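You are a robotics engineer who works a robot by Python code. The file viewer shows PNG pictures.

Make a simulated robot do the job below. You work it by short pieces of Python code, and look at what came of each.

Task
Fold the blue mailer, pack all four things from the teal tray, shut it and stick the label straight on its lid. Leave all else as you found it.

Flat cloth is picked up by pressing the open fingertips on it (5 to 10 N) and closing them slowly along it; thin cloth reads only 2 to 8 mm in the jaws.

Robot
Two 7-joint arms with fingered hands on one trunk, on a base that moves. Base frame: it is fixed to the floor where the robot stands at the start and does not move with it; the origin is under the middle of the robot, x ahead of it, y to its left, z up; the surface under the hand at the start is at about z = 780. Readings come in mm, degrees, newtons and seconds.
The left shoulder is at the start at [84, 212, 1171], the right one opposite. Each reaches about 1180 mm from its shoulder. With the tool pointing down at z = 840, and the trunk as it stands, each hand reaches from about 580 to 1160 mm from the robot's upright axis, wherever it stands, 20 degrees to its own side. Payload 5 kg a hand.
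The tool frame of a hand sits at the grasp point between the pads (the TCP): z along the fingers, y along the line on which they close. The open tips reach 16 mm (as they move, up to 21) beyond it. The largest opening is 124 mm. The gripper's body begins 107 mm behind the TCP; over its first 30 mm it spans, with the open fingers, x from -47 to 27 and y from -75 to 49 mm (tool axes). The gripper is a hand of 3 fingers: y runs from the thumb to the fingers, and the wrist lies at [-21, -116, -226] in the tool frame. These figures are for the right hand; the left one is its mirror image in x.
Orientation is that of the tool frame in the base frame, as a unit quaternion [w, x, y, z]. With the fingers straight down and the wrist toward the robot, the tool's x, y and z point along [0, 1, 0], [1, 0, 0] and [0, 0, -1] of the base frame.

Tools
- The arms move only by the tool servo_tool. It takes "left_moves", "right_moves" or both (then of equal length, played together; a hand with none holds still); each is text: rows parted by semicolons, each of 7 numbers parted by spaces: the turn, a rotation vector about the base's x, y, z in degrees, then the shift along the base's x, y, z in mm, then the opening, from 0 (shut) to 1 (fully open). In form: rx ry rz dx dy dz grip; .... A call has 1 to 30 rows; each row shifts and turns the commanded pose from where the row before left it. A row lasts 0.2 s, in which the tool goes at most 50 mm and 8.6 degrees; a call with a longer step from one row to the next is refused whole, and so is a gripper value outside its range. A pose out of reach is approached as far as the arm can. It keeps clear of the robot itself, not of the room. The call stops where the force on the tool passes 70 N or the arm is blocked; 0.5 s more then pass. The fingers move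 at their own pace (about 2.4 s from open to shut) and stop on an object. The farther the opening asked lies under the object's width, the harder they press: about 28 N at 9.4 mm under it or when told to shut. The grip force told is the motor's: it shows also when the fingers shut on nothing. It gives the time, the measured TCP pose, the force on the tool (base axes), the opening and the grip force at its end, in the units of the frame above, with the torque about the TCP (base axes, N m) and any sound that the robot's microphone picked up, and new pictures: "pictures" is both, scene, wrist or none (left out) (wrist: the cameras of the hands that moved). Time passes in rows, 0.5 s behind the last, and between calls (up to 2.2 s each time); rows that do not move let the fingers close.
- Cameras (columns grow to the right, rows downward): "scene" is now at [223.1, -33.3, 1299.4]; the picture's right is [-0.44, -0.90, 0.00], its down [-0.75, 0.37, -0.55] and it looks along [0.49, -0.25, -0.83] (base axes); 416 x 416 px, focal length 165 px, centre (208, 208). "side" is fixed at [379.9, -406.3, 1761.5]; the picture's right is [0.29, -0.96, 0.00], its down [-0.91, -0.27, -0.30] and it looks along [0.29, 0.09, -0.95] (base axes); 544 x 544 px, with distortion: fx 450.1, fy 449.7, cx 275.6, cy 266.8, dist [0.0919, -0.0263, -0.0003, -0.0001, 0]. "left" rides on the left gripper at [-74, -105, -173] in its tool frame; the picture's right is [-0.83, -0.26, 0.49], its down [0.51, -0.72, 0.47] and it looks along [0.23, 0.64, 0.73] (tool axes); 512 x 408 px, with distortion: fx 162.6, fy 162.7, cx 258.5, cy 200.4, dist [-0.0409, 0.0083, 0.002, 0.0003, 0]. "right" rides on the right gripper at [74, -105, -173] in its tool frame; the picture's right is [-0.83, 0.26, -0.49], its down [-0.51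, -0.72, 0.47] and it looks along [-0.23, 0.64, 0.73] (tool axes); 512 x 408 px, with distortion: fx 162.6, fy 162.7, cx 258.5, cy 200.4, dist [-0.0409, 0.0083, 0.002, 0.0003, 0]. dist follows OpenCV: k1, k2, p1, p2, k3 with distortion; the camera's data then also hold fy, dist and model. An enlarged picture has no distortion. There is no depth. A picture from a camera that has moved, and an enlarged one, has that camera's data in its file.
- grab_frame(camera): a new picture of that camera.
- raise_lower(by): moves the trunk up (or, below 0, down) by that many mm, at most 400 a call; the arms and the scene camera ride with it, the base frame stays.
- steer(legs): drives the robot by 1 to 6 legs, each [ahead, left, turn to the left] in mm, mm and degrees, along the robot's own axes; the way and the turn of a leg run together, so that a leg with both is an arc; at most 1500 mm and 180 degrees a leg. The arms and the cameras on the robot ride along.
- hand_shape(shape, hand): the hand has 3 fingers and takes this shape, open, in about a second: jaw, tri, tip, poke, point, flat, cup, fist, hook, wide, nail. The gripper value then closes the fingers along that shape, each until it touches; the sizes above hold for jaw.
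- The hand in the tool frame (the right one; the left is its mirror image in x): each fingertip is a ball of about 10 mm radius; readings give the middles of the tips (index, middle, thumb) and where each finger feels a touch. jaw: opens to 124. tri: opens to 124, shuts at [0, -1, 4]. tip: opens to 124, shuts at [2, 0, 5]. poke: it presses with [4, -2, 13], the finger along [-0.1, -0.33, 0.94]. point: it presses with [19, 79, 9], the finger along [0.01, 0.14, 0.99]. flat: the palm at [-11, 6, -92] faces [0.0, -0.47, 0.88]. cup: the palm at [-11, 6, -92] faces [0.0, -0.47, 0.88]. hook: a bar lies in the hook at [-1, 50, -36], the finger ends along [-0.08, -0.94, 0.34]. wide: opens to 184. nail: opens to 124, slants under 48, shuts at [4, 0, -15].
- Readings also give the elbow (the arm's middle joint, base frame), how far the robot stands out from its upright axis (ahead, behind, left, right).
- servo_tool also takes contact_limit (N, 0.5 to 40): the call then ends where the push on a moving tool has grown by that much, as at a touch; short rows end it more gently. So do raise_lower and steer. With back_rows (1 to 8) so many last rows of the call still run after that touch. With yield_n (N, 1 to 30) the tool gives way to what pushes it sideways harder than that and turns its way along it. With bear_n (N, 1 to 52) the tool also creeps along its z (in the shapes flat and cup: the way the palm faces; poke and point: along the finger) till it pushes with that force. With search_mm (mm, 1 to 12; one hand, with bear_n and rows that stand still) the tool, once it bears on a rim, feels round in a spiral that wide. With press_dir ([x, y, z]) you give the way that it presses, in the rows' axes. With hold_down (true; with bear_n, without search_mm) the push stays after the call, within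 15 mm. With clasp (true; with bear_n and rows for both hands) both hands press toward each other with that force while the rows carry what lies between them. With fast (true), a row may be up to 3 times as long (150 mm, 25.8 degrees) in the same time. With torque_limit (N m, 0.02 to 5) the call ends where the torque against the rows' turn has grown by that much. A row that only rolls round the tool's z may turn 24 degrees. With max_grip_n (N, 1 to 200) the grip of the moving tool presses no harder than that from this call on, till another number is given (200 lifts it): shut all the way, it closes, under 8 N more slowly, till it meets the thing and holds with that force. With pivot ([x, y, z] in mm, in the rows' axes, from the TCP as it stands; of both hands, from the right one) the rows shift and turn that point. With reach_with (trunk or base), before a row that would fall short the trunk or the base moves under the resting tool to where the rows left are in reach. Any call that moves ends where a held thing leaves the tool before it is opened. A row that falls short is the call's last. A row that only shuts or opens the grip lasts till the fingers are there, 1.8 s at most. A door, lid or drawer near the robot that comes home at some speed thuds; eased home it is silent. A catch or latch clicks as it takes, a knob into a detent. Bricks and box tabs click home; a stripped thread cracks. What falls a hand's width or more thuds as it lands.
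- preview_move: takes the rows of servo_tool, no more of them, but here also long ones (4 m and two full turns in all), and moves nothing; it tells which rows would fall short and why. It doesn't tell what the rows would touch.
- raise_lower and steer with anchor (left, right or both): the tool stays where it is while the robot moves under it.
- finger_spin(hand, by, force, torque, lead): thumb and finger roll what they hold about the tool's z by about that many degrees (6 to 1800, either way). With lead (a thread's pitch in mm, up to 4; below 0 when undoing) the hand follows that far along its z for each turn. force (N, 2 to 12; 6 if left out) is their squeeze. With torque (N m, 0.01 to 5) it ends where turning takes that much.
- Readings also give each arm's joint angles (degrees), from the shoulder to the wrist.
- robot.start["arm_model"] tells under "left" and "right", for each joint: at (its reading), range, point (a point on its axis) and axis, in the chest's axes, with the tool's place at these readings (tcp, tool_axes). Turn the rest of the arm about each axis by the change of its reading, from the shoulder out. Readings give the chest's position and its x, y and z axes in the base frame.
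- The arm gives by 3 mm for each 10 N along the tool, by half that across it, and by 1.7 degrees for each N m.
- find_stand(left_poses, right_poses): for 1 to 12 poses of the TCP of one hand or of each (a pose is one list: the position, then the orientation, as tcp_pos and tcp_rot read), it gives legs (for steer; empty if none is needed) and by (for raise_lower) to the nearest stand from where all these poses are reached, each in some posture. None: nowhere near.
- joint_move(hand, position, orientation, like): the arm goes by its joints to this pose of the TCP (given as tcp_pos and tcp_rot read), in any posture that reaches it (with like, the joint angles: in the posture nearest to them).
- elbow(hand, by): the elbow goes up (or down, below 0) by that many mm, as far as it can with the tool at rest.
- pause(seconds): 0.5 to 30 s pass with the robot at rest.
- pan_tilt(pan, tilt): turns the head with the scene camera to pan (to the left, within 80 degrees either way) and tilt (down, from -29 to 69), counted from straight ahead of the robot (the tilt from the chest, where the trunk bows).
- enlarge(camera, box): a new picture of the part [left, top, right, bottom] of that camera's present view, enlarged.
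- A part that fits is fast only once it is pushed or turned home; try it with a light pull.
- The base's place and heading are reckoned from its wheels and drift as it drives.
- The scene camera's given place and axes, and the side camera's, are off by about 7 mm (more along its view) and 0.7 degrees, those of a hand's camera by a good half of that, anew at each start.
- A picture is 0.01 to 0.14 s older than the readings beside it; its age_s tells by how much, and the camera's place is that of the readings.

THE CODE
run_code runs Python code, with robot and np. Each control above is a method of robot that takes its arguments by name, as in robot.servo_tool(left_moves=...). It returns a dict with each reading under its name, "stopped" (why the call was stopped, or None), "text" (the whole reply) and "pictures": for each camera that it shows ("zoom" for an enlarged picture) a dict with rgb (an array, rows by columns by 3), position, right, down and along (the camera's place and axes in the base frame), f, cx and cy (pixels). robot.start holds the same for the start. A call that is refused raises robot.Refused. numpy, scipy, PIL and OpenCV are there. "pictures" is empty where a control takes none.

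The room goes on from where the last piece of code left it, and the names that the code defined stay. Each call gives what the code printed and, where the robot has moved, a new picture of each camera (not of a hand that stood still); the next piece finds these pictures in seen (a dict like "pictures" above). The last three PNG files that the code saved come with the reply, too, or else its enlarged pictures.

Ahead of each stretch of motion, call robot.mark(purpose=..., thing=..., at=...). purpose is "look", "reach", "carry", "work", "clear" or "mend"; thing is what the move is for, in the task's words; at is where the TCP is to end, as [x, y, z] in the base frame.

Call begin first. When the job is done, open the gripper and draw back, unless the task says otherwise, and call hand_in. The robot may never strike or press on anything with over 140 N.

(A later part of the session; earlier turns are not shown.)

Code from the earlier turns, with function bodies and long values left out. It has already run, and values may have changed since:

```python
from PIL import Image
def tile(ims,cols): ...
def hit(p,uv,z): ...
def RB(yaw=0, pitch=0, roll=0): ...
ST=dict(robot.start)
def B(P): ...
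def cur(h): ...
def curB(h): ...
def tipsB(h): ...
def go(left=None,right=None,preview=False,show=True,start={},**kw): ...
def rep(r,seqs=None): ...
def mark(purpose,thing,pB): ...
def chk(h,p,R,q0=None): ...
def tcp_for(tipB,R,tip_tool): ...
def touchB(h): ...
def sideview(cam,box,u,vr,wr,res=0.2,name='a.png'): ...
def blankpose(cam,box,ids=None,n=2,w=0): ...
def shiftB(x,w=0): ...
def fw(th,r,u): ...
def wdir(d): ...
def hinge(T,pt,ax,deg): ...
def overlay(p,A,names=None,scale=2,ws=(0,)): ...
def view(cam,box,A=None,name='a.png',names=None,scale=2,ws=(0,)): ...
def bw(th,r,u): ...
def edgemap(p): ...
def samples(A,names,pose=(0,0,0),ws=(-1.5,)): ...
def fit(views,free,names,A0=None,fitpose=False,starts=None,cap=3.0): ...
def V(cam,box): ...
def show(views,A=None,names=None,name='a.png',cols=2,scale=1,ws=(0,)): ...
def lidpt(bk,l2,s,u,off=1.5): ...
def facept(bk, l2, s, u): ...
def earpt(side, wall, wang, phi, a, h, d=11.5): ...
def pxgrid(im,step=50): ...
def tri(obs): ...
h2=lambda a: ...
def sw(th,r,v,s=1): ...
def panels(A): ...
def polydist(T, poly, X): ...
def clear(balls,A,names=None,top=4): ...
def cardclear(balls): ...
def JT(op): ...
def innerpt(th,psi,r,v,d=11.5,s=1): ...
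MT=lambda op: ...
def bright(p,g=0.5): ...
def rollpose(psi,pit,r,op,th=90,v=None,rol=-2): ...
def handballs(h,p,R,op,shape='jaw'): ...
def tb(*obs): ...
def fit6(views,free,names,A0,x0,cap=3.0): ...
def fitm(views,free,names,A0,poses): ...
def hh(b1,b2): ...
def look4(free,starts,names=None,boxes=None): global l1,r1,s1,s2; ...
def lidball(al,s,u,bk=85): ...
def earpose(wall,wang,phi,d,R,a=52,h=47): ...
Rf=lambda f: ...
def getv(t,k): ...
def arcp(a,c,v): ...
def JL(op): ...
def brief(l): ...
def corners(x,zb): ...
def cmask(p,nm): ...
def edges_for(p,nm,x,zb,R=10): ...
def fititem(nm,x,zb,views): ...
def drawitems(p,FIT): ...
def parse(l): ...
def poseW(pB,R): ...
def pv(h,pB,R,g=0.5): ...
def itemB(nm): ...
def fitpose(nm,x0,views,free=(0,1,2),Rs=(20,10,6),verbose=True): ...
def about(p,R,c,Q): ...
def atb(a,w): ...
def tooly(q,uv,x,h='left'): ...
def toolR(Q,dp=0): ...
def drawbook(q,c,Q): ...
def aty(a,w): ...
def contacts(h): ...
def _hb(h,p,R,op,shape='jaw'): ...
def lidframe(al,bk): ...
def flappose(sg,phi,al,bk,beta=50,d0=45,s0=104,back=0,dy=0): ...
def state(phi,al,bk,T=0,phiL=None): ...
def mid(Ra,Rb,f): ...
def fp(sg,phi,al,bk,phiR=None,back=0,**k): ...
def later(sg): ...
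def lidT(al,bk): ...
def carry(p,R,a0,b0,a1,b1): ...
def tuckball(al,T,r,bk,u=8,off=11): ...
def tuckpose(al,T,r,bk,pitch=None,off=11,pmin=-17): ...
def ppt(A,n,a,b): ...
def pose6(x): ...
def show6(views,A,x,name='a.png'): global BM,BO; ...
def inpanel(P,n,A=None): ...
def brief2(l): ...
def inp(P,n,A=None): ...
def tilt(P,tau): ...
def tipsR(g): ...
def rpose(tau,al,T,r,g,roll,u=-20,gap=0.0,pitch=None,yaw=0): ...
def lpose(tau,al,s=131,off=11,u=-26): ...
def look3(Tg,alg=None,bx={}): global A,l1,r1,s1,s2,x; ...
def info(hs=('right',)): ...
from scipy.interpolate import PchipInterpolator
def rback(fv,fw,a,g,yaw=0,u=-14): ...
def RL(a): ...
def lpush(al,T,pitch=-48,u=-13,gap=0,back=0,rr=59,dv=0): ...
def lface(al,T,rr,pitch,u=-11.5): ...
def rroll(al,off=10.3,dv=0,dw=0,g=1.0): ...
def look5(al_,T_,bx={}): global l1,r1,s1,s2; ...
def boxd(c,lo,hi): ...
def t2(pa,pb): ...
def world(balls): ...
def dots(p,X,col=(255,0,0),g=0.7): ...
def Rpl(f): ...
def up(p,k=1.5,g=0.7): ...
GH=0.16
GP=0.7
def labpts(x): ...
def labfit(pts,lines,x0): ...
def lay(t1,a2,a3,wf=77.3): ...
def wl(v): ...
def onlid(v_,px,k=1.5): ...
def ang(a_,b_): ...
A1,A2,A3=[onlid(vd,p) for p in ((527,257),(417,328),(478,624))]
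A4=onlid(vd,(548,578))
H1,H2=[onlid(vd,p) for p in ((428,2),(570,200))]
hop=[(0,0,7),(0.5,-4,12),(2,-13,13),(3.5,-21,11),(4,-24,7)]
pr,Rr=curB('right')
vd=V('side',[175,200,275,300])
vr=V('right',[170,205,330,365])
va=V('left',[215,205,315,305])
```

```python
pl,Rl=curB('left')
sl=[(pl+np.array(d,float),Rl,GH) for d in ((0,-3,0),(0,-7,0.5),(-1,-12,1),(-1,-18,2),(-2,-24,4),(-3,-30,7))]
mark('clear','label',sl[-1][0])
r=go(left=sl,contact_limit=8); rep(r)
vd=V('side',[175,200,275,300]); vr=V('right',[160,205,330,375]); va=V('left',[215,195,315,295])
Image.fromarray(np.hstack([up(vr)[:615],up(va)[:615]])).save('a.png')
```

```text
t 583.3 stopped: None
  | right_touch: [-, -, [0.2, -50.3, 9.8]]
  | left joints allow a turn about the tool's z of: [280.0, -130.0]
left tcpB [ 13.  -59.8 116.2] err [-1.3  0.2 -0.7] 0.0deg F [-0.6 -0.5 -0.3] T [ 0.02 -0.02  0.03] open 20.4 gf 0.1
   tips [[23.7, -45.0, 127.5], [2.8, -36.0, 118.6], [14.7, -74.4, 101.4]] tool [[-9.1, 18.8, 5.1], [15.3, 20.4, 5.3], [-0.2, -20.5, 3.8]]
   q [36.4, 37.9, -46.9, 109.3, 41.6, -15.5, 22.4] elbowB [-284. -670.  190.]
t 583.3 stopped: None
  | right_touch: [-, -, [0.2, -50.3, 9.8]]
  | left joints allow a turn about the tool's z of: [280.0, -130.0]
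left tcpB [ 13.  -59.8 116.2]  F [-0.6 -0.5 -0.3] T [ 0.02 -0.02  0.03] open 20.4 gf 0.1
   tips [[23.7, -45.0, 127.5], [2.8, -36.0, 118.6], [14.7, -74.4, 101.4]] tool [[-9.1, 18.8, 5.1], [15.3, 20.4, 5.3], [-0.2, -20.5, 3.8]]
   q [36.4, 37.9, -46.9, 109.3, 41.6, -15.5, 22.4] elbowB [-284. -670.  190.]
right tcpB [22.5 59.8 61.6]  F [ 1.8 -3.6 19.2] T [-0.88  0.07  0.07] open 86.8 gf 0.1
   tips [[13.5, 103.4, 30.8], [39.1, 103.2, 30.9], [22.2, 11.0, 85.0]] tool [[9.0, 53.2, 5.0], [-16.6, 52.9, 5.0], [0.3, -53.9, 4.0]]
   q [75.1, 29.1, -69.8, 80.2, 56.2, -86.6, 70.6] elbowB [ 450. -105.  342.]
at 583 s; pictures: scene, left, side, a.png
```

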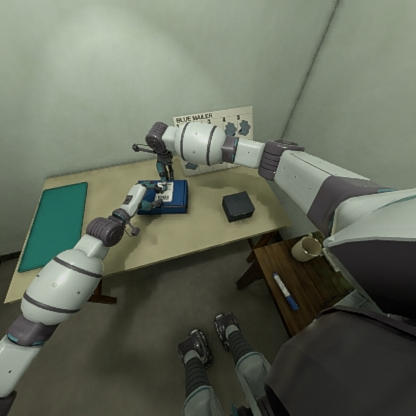

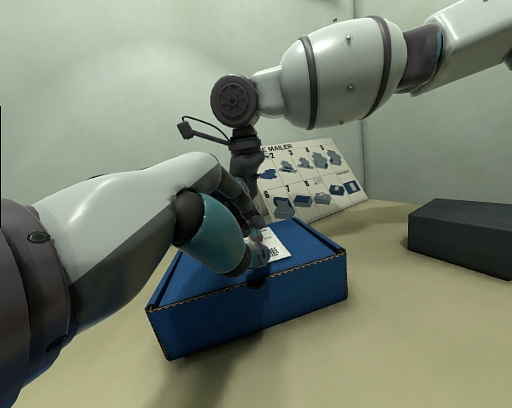

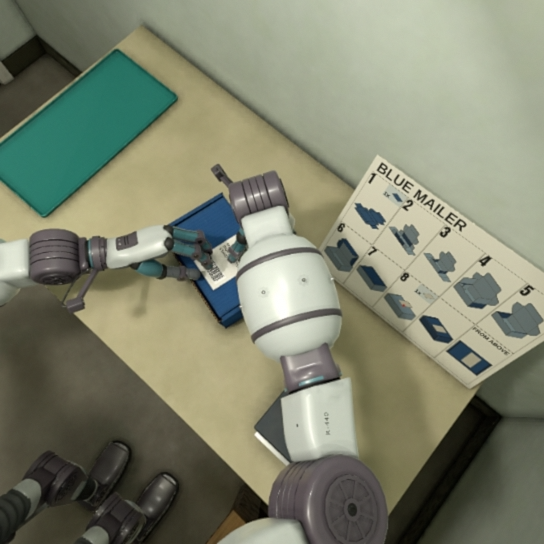

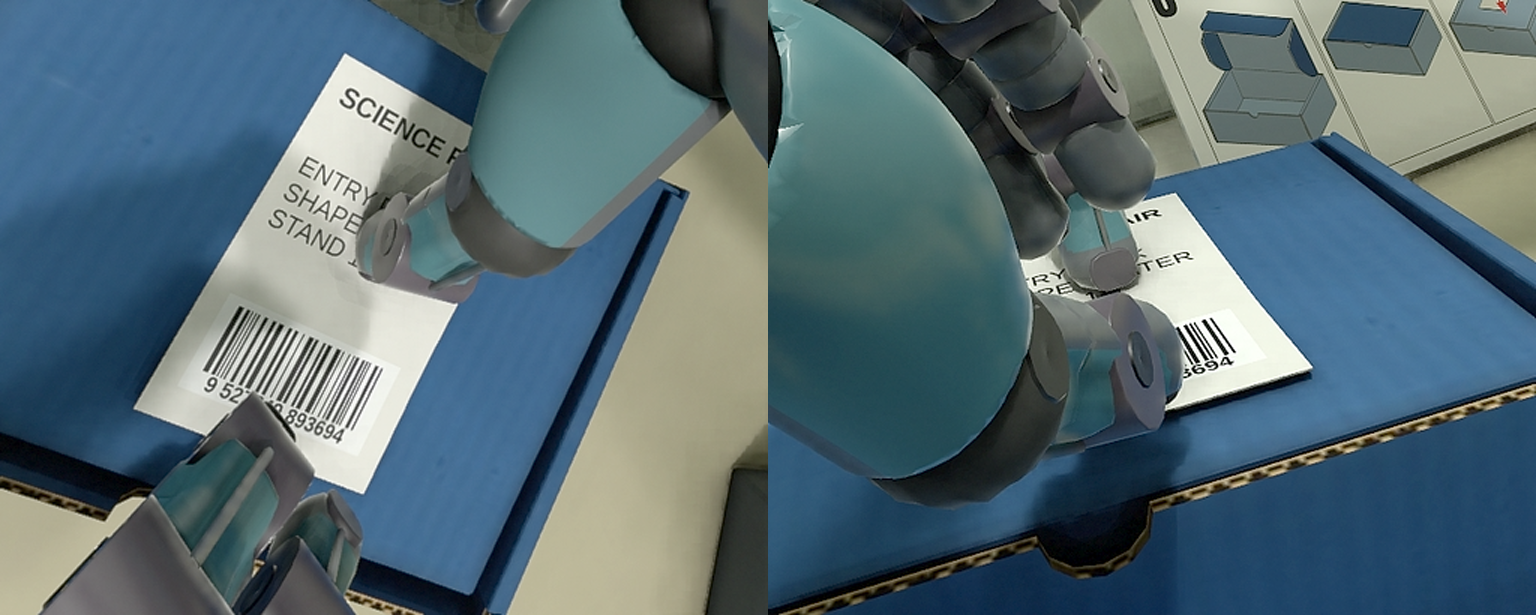

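```python
pl,Rl=curB('left'); pr,Rr=curB('right'); thR=tipsB('right')[2]; print(thR)
N=10; PL=PchipInterpolator([0,3,7,10],[pl,pl+[-16,-40,22],pl+[-75,-95,66],pl+[-105,-115,85]])
sl=[(PL(i),Rl,min(0.9,GH+0.08*max(0,i-1))) for i in range(1,N+1)]
PT=PchipInterpolator([0,2,4,7,10],[thR,thR+[0,0,14],thR+[0,-8,17],[20,-31,102],[20,-38,95]]); sr=[]
for i in range(1,N+1):
    g=float(np.clip(GP+0.075*(i-1),GP,1.0)); R=RB(0,-28+10*min(1,i/8),0); sr.append((PT(i)-R@tipsR(g)[0],R,g))
for (p,R,g),(p2,R2,g2) in zip(sl,sr):
    bl=handballs('left',p,R,124*g); br=handballs('right',p2,R2,124*g2)
    print(p.round(0),p2.round(0),world(bl)['box'],clear(br,state(89.5,-2,90.8,88),['back'],1),world(br)['table'],hh(bl,br)[0])
print(clear(handballs('right',sr[-1][0]-[0,0,12],sr[-1][1],124),state(89.5,-2,90.8,88),['back'],2))
go(left=sl,right=sr,preview=True)
```

```text
[22.20574513 11.03628549 84.97202944]
[ 10. -73. 123.] [22. 61. 73.] (19, 'thumb') [(19.1, 'back', 'index', 11)] (38, 'middle') (50.2, 'middle', 'thumb')
[  4. -86. 130.] [22. 66. 77.] (29, 'thumb') [(28.6, 'back', 'index', 11)] (41, 'index') (62.0, 'middle', 'thumb')
[  -3. -100.  138.] [22. 68. 78.] (45, 'thumb') [(35.4, 'back', 'index', 11)] (41, 'index') (73.3, 'middle', 'thumb')
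[ -14. -114.  149.] [22. 67. 78.] (64, 'thumb') [(39.3, 'back', 'index', 11)] (40, 'index') (86.5, 'middle', 'thumb')
[ -30. -130.  161.] [22. 61. 77.] (84, 'thumb') [(38.3, 'back', 'index', 11)] (39, 'middle') (96.1, 'middle', 'cam')
[ -48. -144.  173.] [21. 47. 78.] (102, 'middle') [(25.3, 'back', 'index', 11)] (42, 'middle') (88.5, 'middle', 'cam')
[ -62. -155.  182.] [20. 38. 80.] (115, 'middle') [(17.3, 'back', 'index', 11)] (45, 'middle') (85.2, 'middle', 'cam')
[ -73. -163.  190.] [20. 35. 80.] (127, 'middle') [(14.8, 'back', 'index', 11)] (47, 'middle') (83.4, 'middle', 'cam')
[ -83. -170.  196.] [20. 33. 78.] (136, 'middle') [(12.3, 'back', 'index', 11)] (44, 'index') (84.5, 'middle', 'cam')
[ -92. -175.  201.] [20. 32. 74.] (144, 'middle') [(11.3, 'back', 'index', 11)] (41, 'middle') (84.6, 'index', 'cam')
[(11.1, 'back', 'index', 11), (11.1, 'back', 'middle', 23)]
10 rows; every row is in reach
left fingertips at the last pose, as now bent (base frame): [[578.0, -53.0, 995.0], [597.0, -42.0, 986.0], [560.0, -27.0, 968.0]]
right fingertips at the last pose, as now bent (base frame): [[708.0, -276.0, 827.0], [693.0, -296.0, 827.0], [623.0, -220.0, 858.0]]
at 583 s; pictures: scene, side
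```

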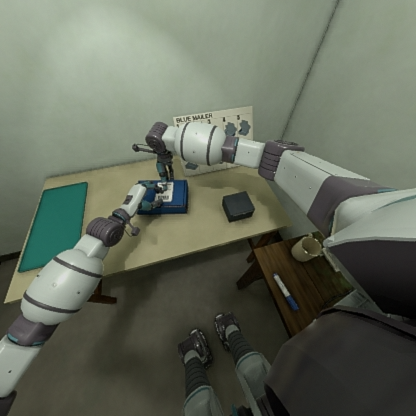

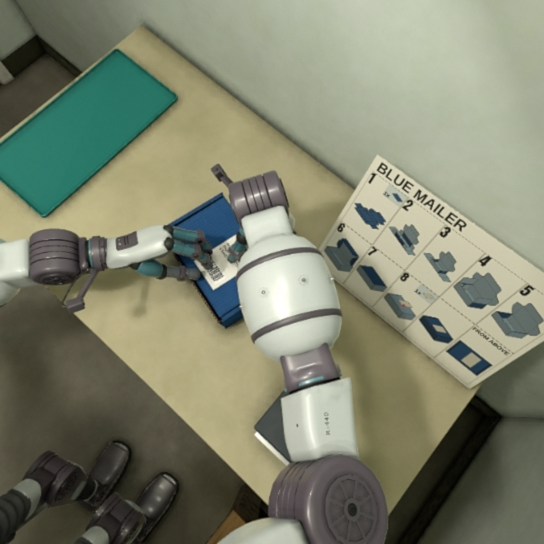

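```python
sr=[(p+np.array([0,0,4.]),R,g) for p,R,g in sr]
mark('work','label',sr[-1][0]-np.array([0,0,16]))
r=go(left=sl,right=sr,show=False); print(r['stopped'],tipsB('right').round(1),ST.get('right_touch'))
pr,Rr=curB('right'); d0=max(0,tipsB('right')[2][2]-84.5)
r=go(right=[(pr+np.array([0,0,-d0*f]),Rr,1.0) for f in (0.55,0.9,1,1,1,1,1,1)],bear_n=16,press_dir=[0,0,-1])
print(contacts('right'),touchB('right'))
```

```text
None [[ 12.4  98.9  46.2]
 [ 37.6  99.2  45. ]
 [ 21.6 -37.4  88.6]] [None, None, [0.2, -50.3, 9.8]]
t 588.6 stopped: None
  | left_mean force: [0.04, 0.09, 0.05]
  | right_mean force: [2.63, -2.49, 15.56]
  | right_touch: [-, -, [0.3, -71.9, 8.7]]
  | right joints allow a turn about the tool's z of: [110.0, -220.0]
right tcpB [21.4 32.9 61.2] err [-0.3  0.4 -4.4] 2.2deg F [ 0.7  3.3 18.1] T [-1.25 -0.    0.03] open 120.9 gf 0.1
   tips [[11.8, 98.3, 35.3], [37.0, 98.6, 33.9], [21.9, -37.5, 83.3]] tool [[9.3, 70.3, 3.8], [-15.9, 70.9, 5.0], [-0.1, -73.8, 1.5]]
   q [73.5, 31.7, -73.0, 92.0, 44.3, -86.3, 80.8] elbowB [ 475. -107.  333.]
[None, None, array([0.4, 1.9, 7.2])] [array([ 21.5, -38. ,  75.8])]
at 589 s; pictures: scene, right, left, side
```

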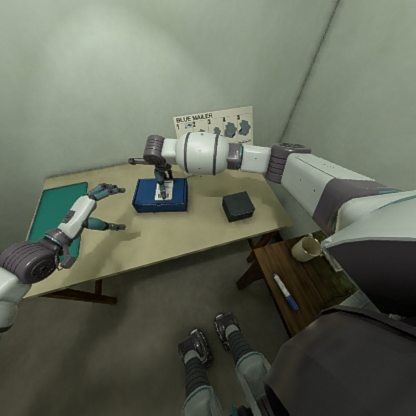

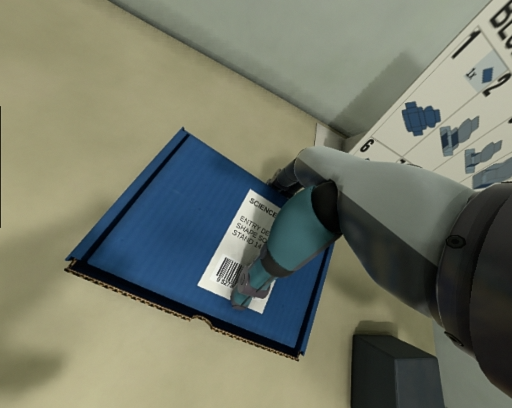

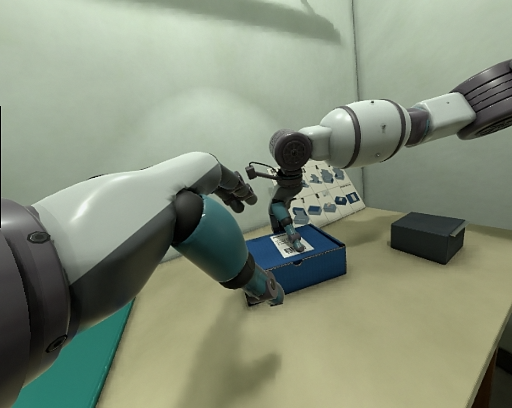

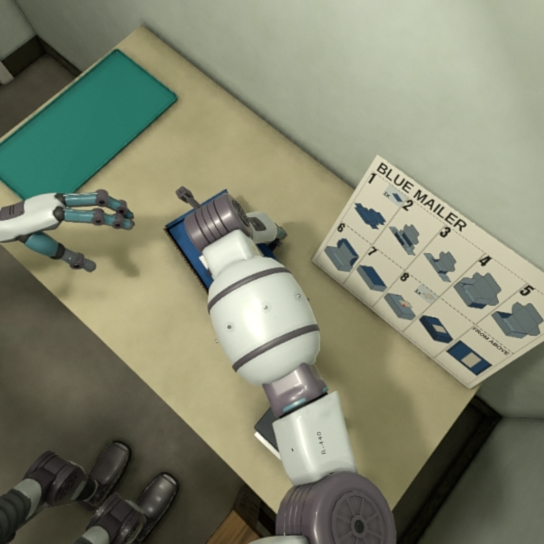

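```python
pr,Rr=curB('right')
way=[(0,0,7),(0,1,17),(1,2,33),(5,3,55),(16,3,78),(36,0,98),(58,-4,112)]
sr=[(pr+np.array(d,float),RB(0,-16+1.0*i,0),1.0) for i,d in enumerate(way)]
mark('clear','mailer',pr+np.array([150,-30,185]))
r=go(right=sr)
vr=V('right',[70,165,300,375]); va=V('left',[240,205,360,305]); vb=V('scene',[128,168,196,222])
Image.fromarray(np.hstack([up(vr)[:615],up(va)[:615]])).save('a.png'); Image.fromarray(up(vb,2)).save('b.png')
```

```text
t 590.5 stopped: None
  | right joints allow a turn about the tool's z of: [90.0, -240.0]
right tcpB [ 79.7  27.5 165.2] err [ 0.2 -1.4 -8. ] 2.2deg F [0.2 0.5 0.6] T [-0.   -0.04  0.01] open 117.5 gf 0.1
   tips [[71.0, 96.7, 151.8], [96.2, 96.9, 150.6], [77.7, -44.2, 174.0]] tool [[9.3, 70.3, 3.8], [-15.9, 70.9, 5.0], [1.4, -72.2, 1.1]]
   q [77.1, 40.6, -71.8, 109.3, 39.6, -94.2, 86.0] elbowB [ 538. -104.  373.]
at 592 s; pictures: scene, right, side, a.png, b.png
```

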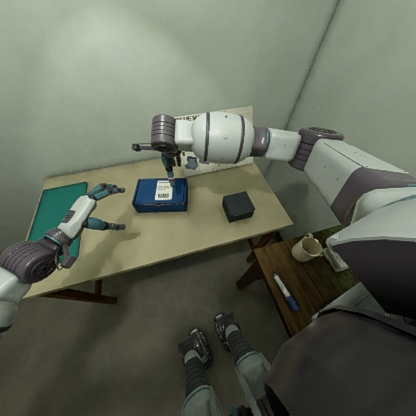

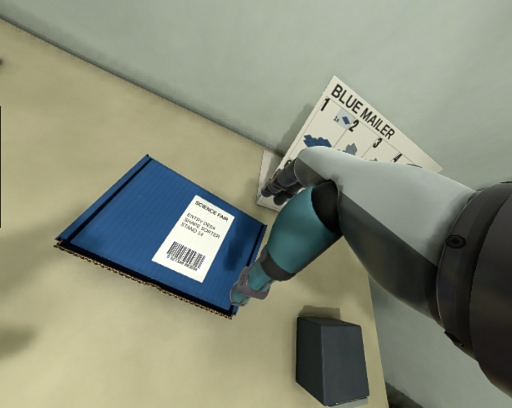

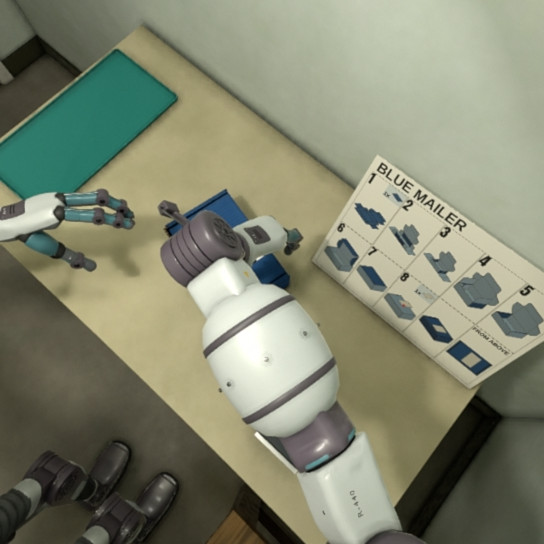

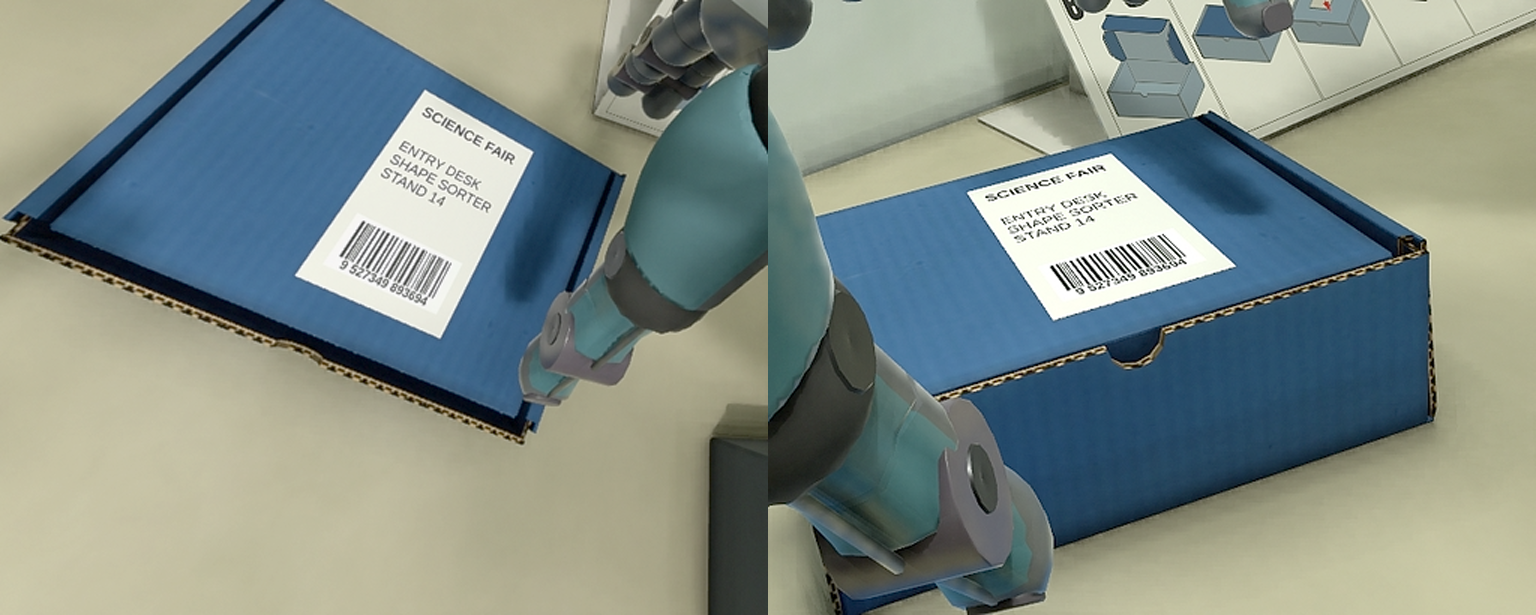

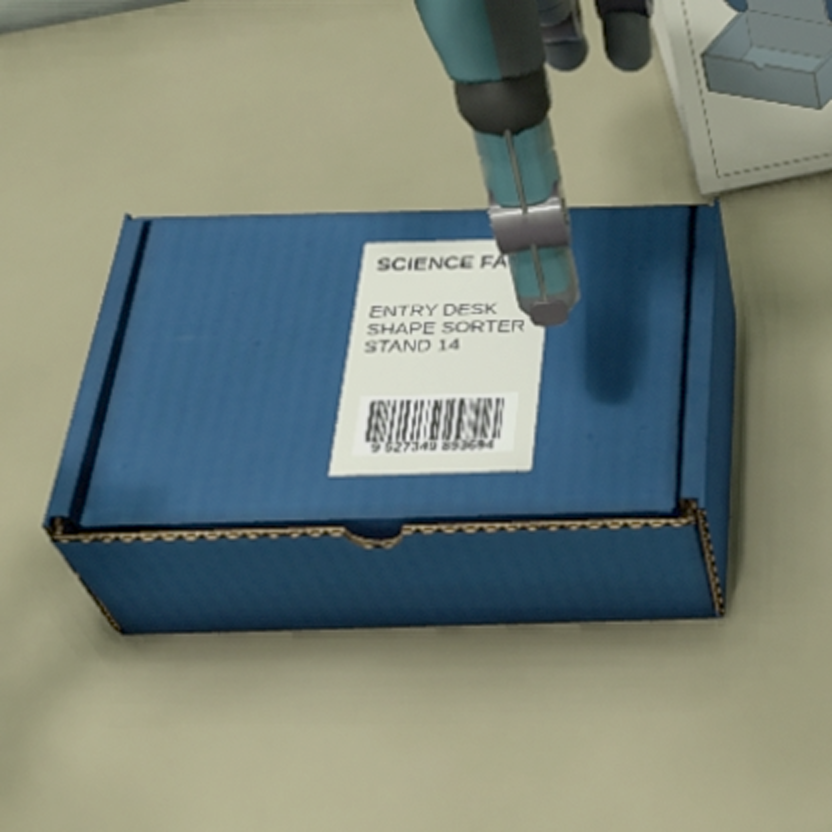

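```python
C=[onlid(vr,p) for p in ((425,90),(533,152),(441,338),(296,276))]; F1,F2=[onlid(vr,p) for p in ((49,226),(517,418))]; S1=onlid(vr,(292,2))
print(np.round(C,1),'label edges',ang(C[0],C[1]),ang(C[3],C[2]),ang(C[3],C[0]),ang(C[2],C[1]),'lid front',ang(F1,F2),'lid side',ang(F1,S1),F1.round(1),F2.round(1))
pr,Rr=curB('right')
way=[(18,-7,16),(38,-17,33),(58,-30,49),(76,-44,62),(88,-54,70),(92,-58,73)]
sr=[(pr+np.array(d,float),Rr,1.0) for d in way]
mark('clear','mailer',sr[-1][0])
r=go(right=sr)
r=robot.pause(seconds=3); print(r['text'].split('\n')[0])
vd=V('side',[0,10,544,544]); vb=V('scene',[0,140,350,340]); va=V('left',[240,205,360,305]); vs=V('side',[150,180,305,335])
Image.fromarray(tile([np.asarray(bright(p,0.8)['rgb']) for p in (vb,va,vs)],3)).save('a.png')
```

```text
[[-20.3  69.3  77.3]
 [ 55.7  68.6  77.2]
 [ 55.6 -45.3  73.7]
 [-20.4 -45.1  73.7]] label edges -0.5 -0.1 -0.0 -0.1 lid front -0.5 lid side -1.8 [-110.7  -62.9   73.1] [110.5 -64.9  73. ]
t 594.9 stopped: None
  | right joints allow a turn about the tool's z of: [80.0, -250.0]
right tcpB [171.1 -28.8 238.7] err [-0.6  1.8  0.5] 0.2deg F [0.2 0.1 0.2] T [0.01 0.02 0.  ] open 117.5 gf 0.0
   tips [[162.4, 40.4, 225.1], [187.6, 40.6, 224.0], [169.1, -100.4, 247.7]] tool [[9.3, 70.3, 3.8], [-15.9, 70.9, 5.0], [1.4, -72.2, 1.1]]
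   q [78.0, 52.7, -67.3, 126.3, 46.5, -100.1, 88.3] elbowB [ 631. -126.  415.]
clock: 598.2
at 600 s; pictures: scene, right, side, a.png
```

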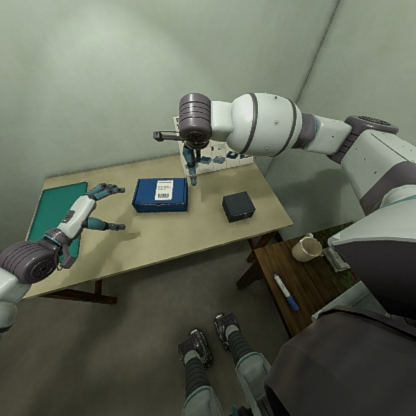

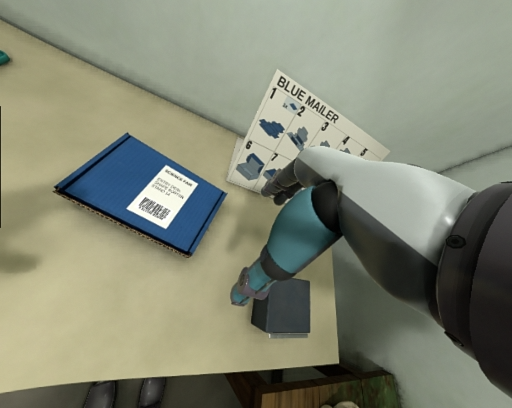

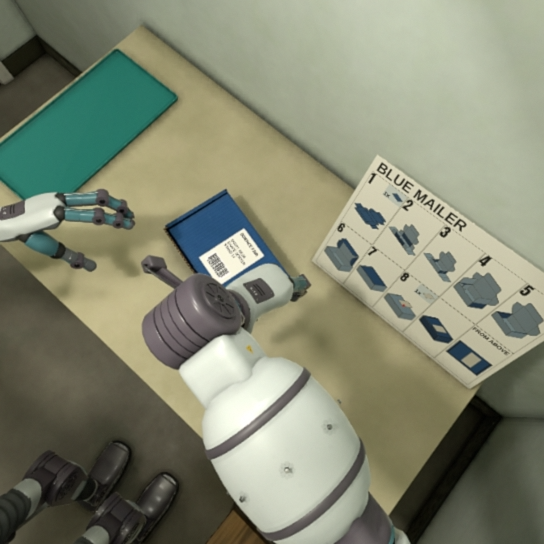

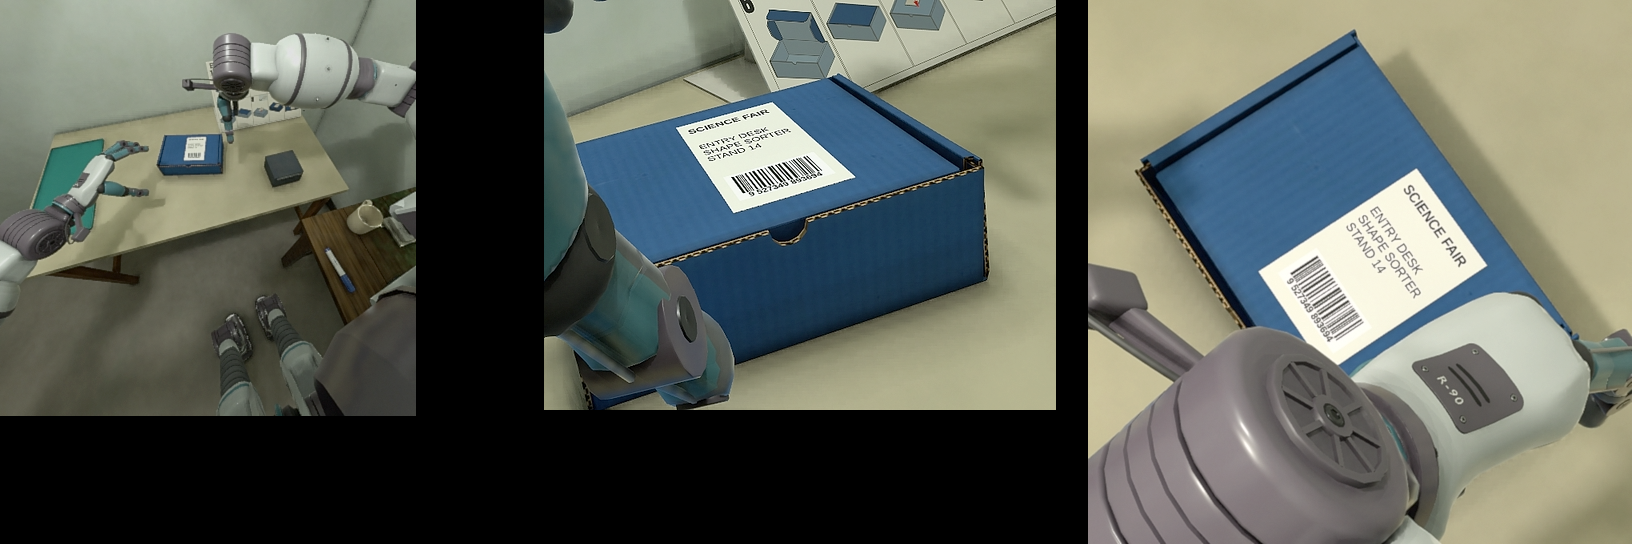

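Request:
hand_in()

```text
Handed in.
```

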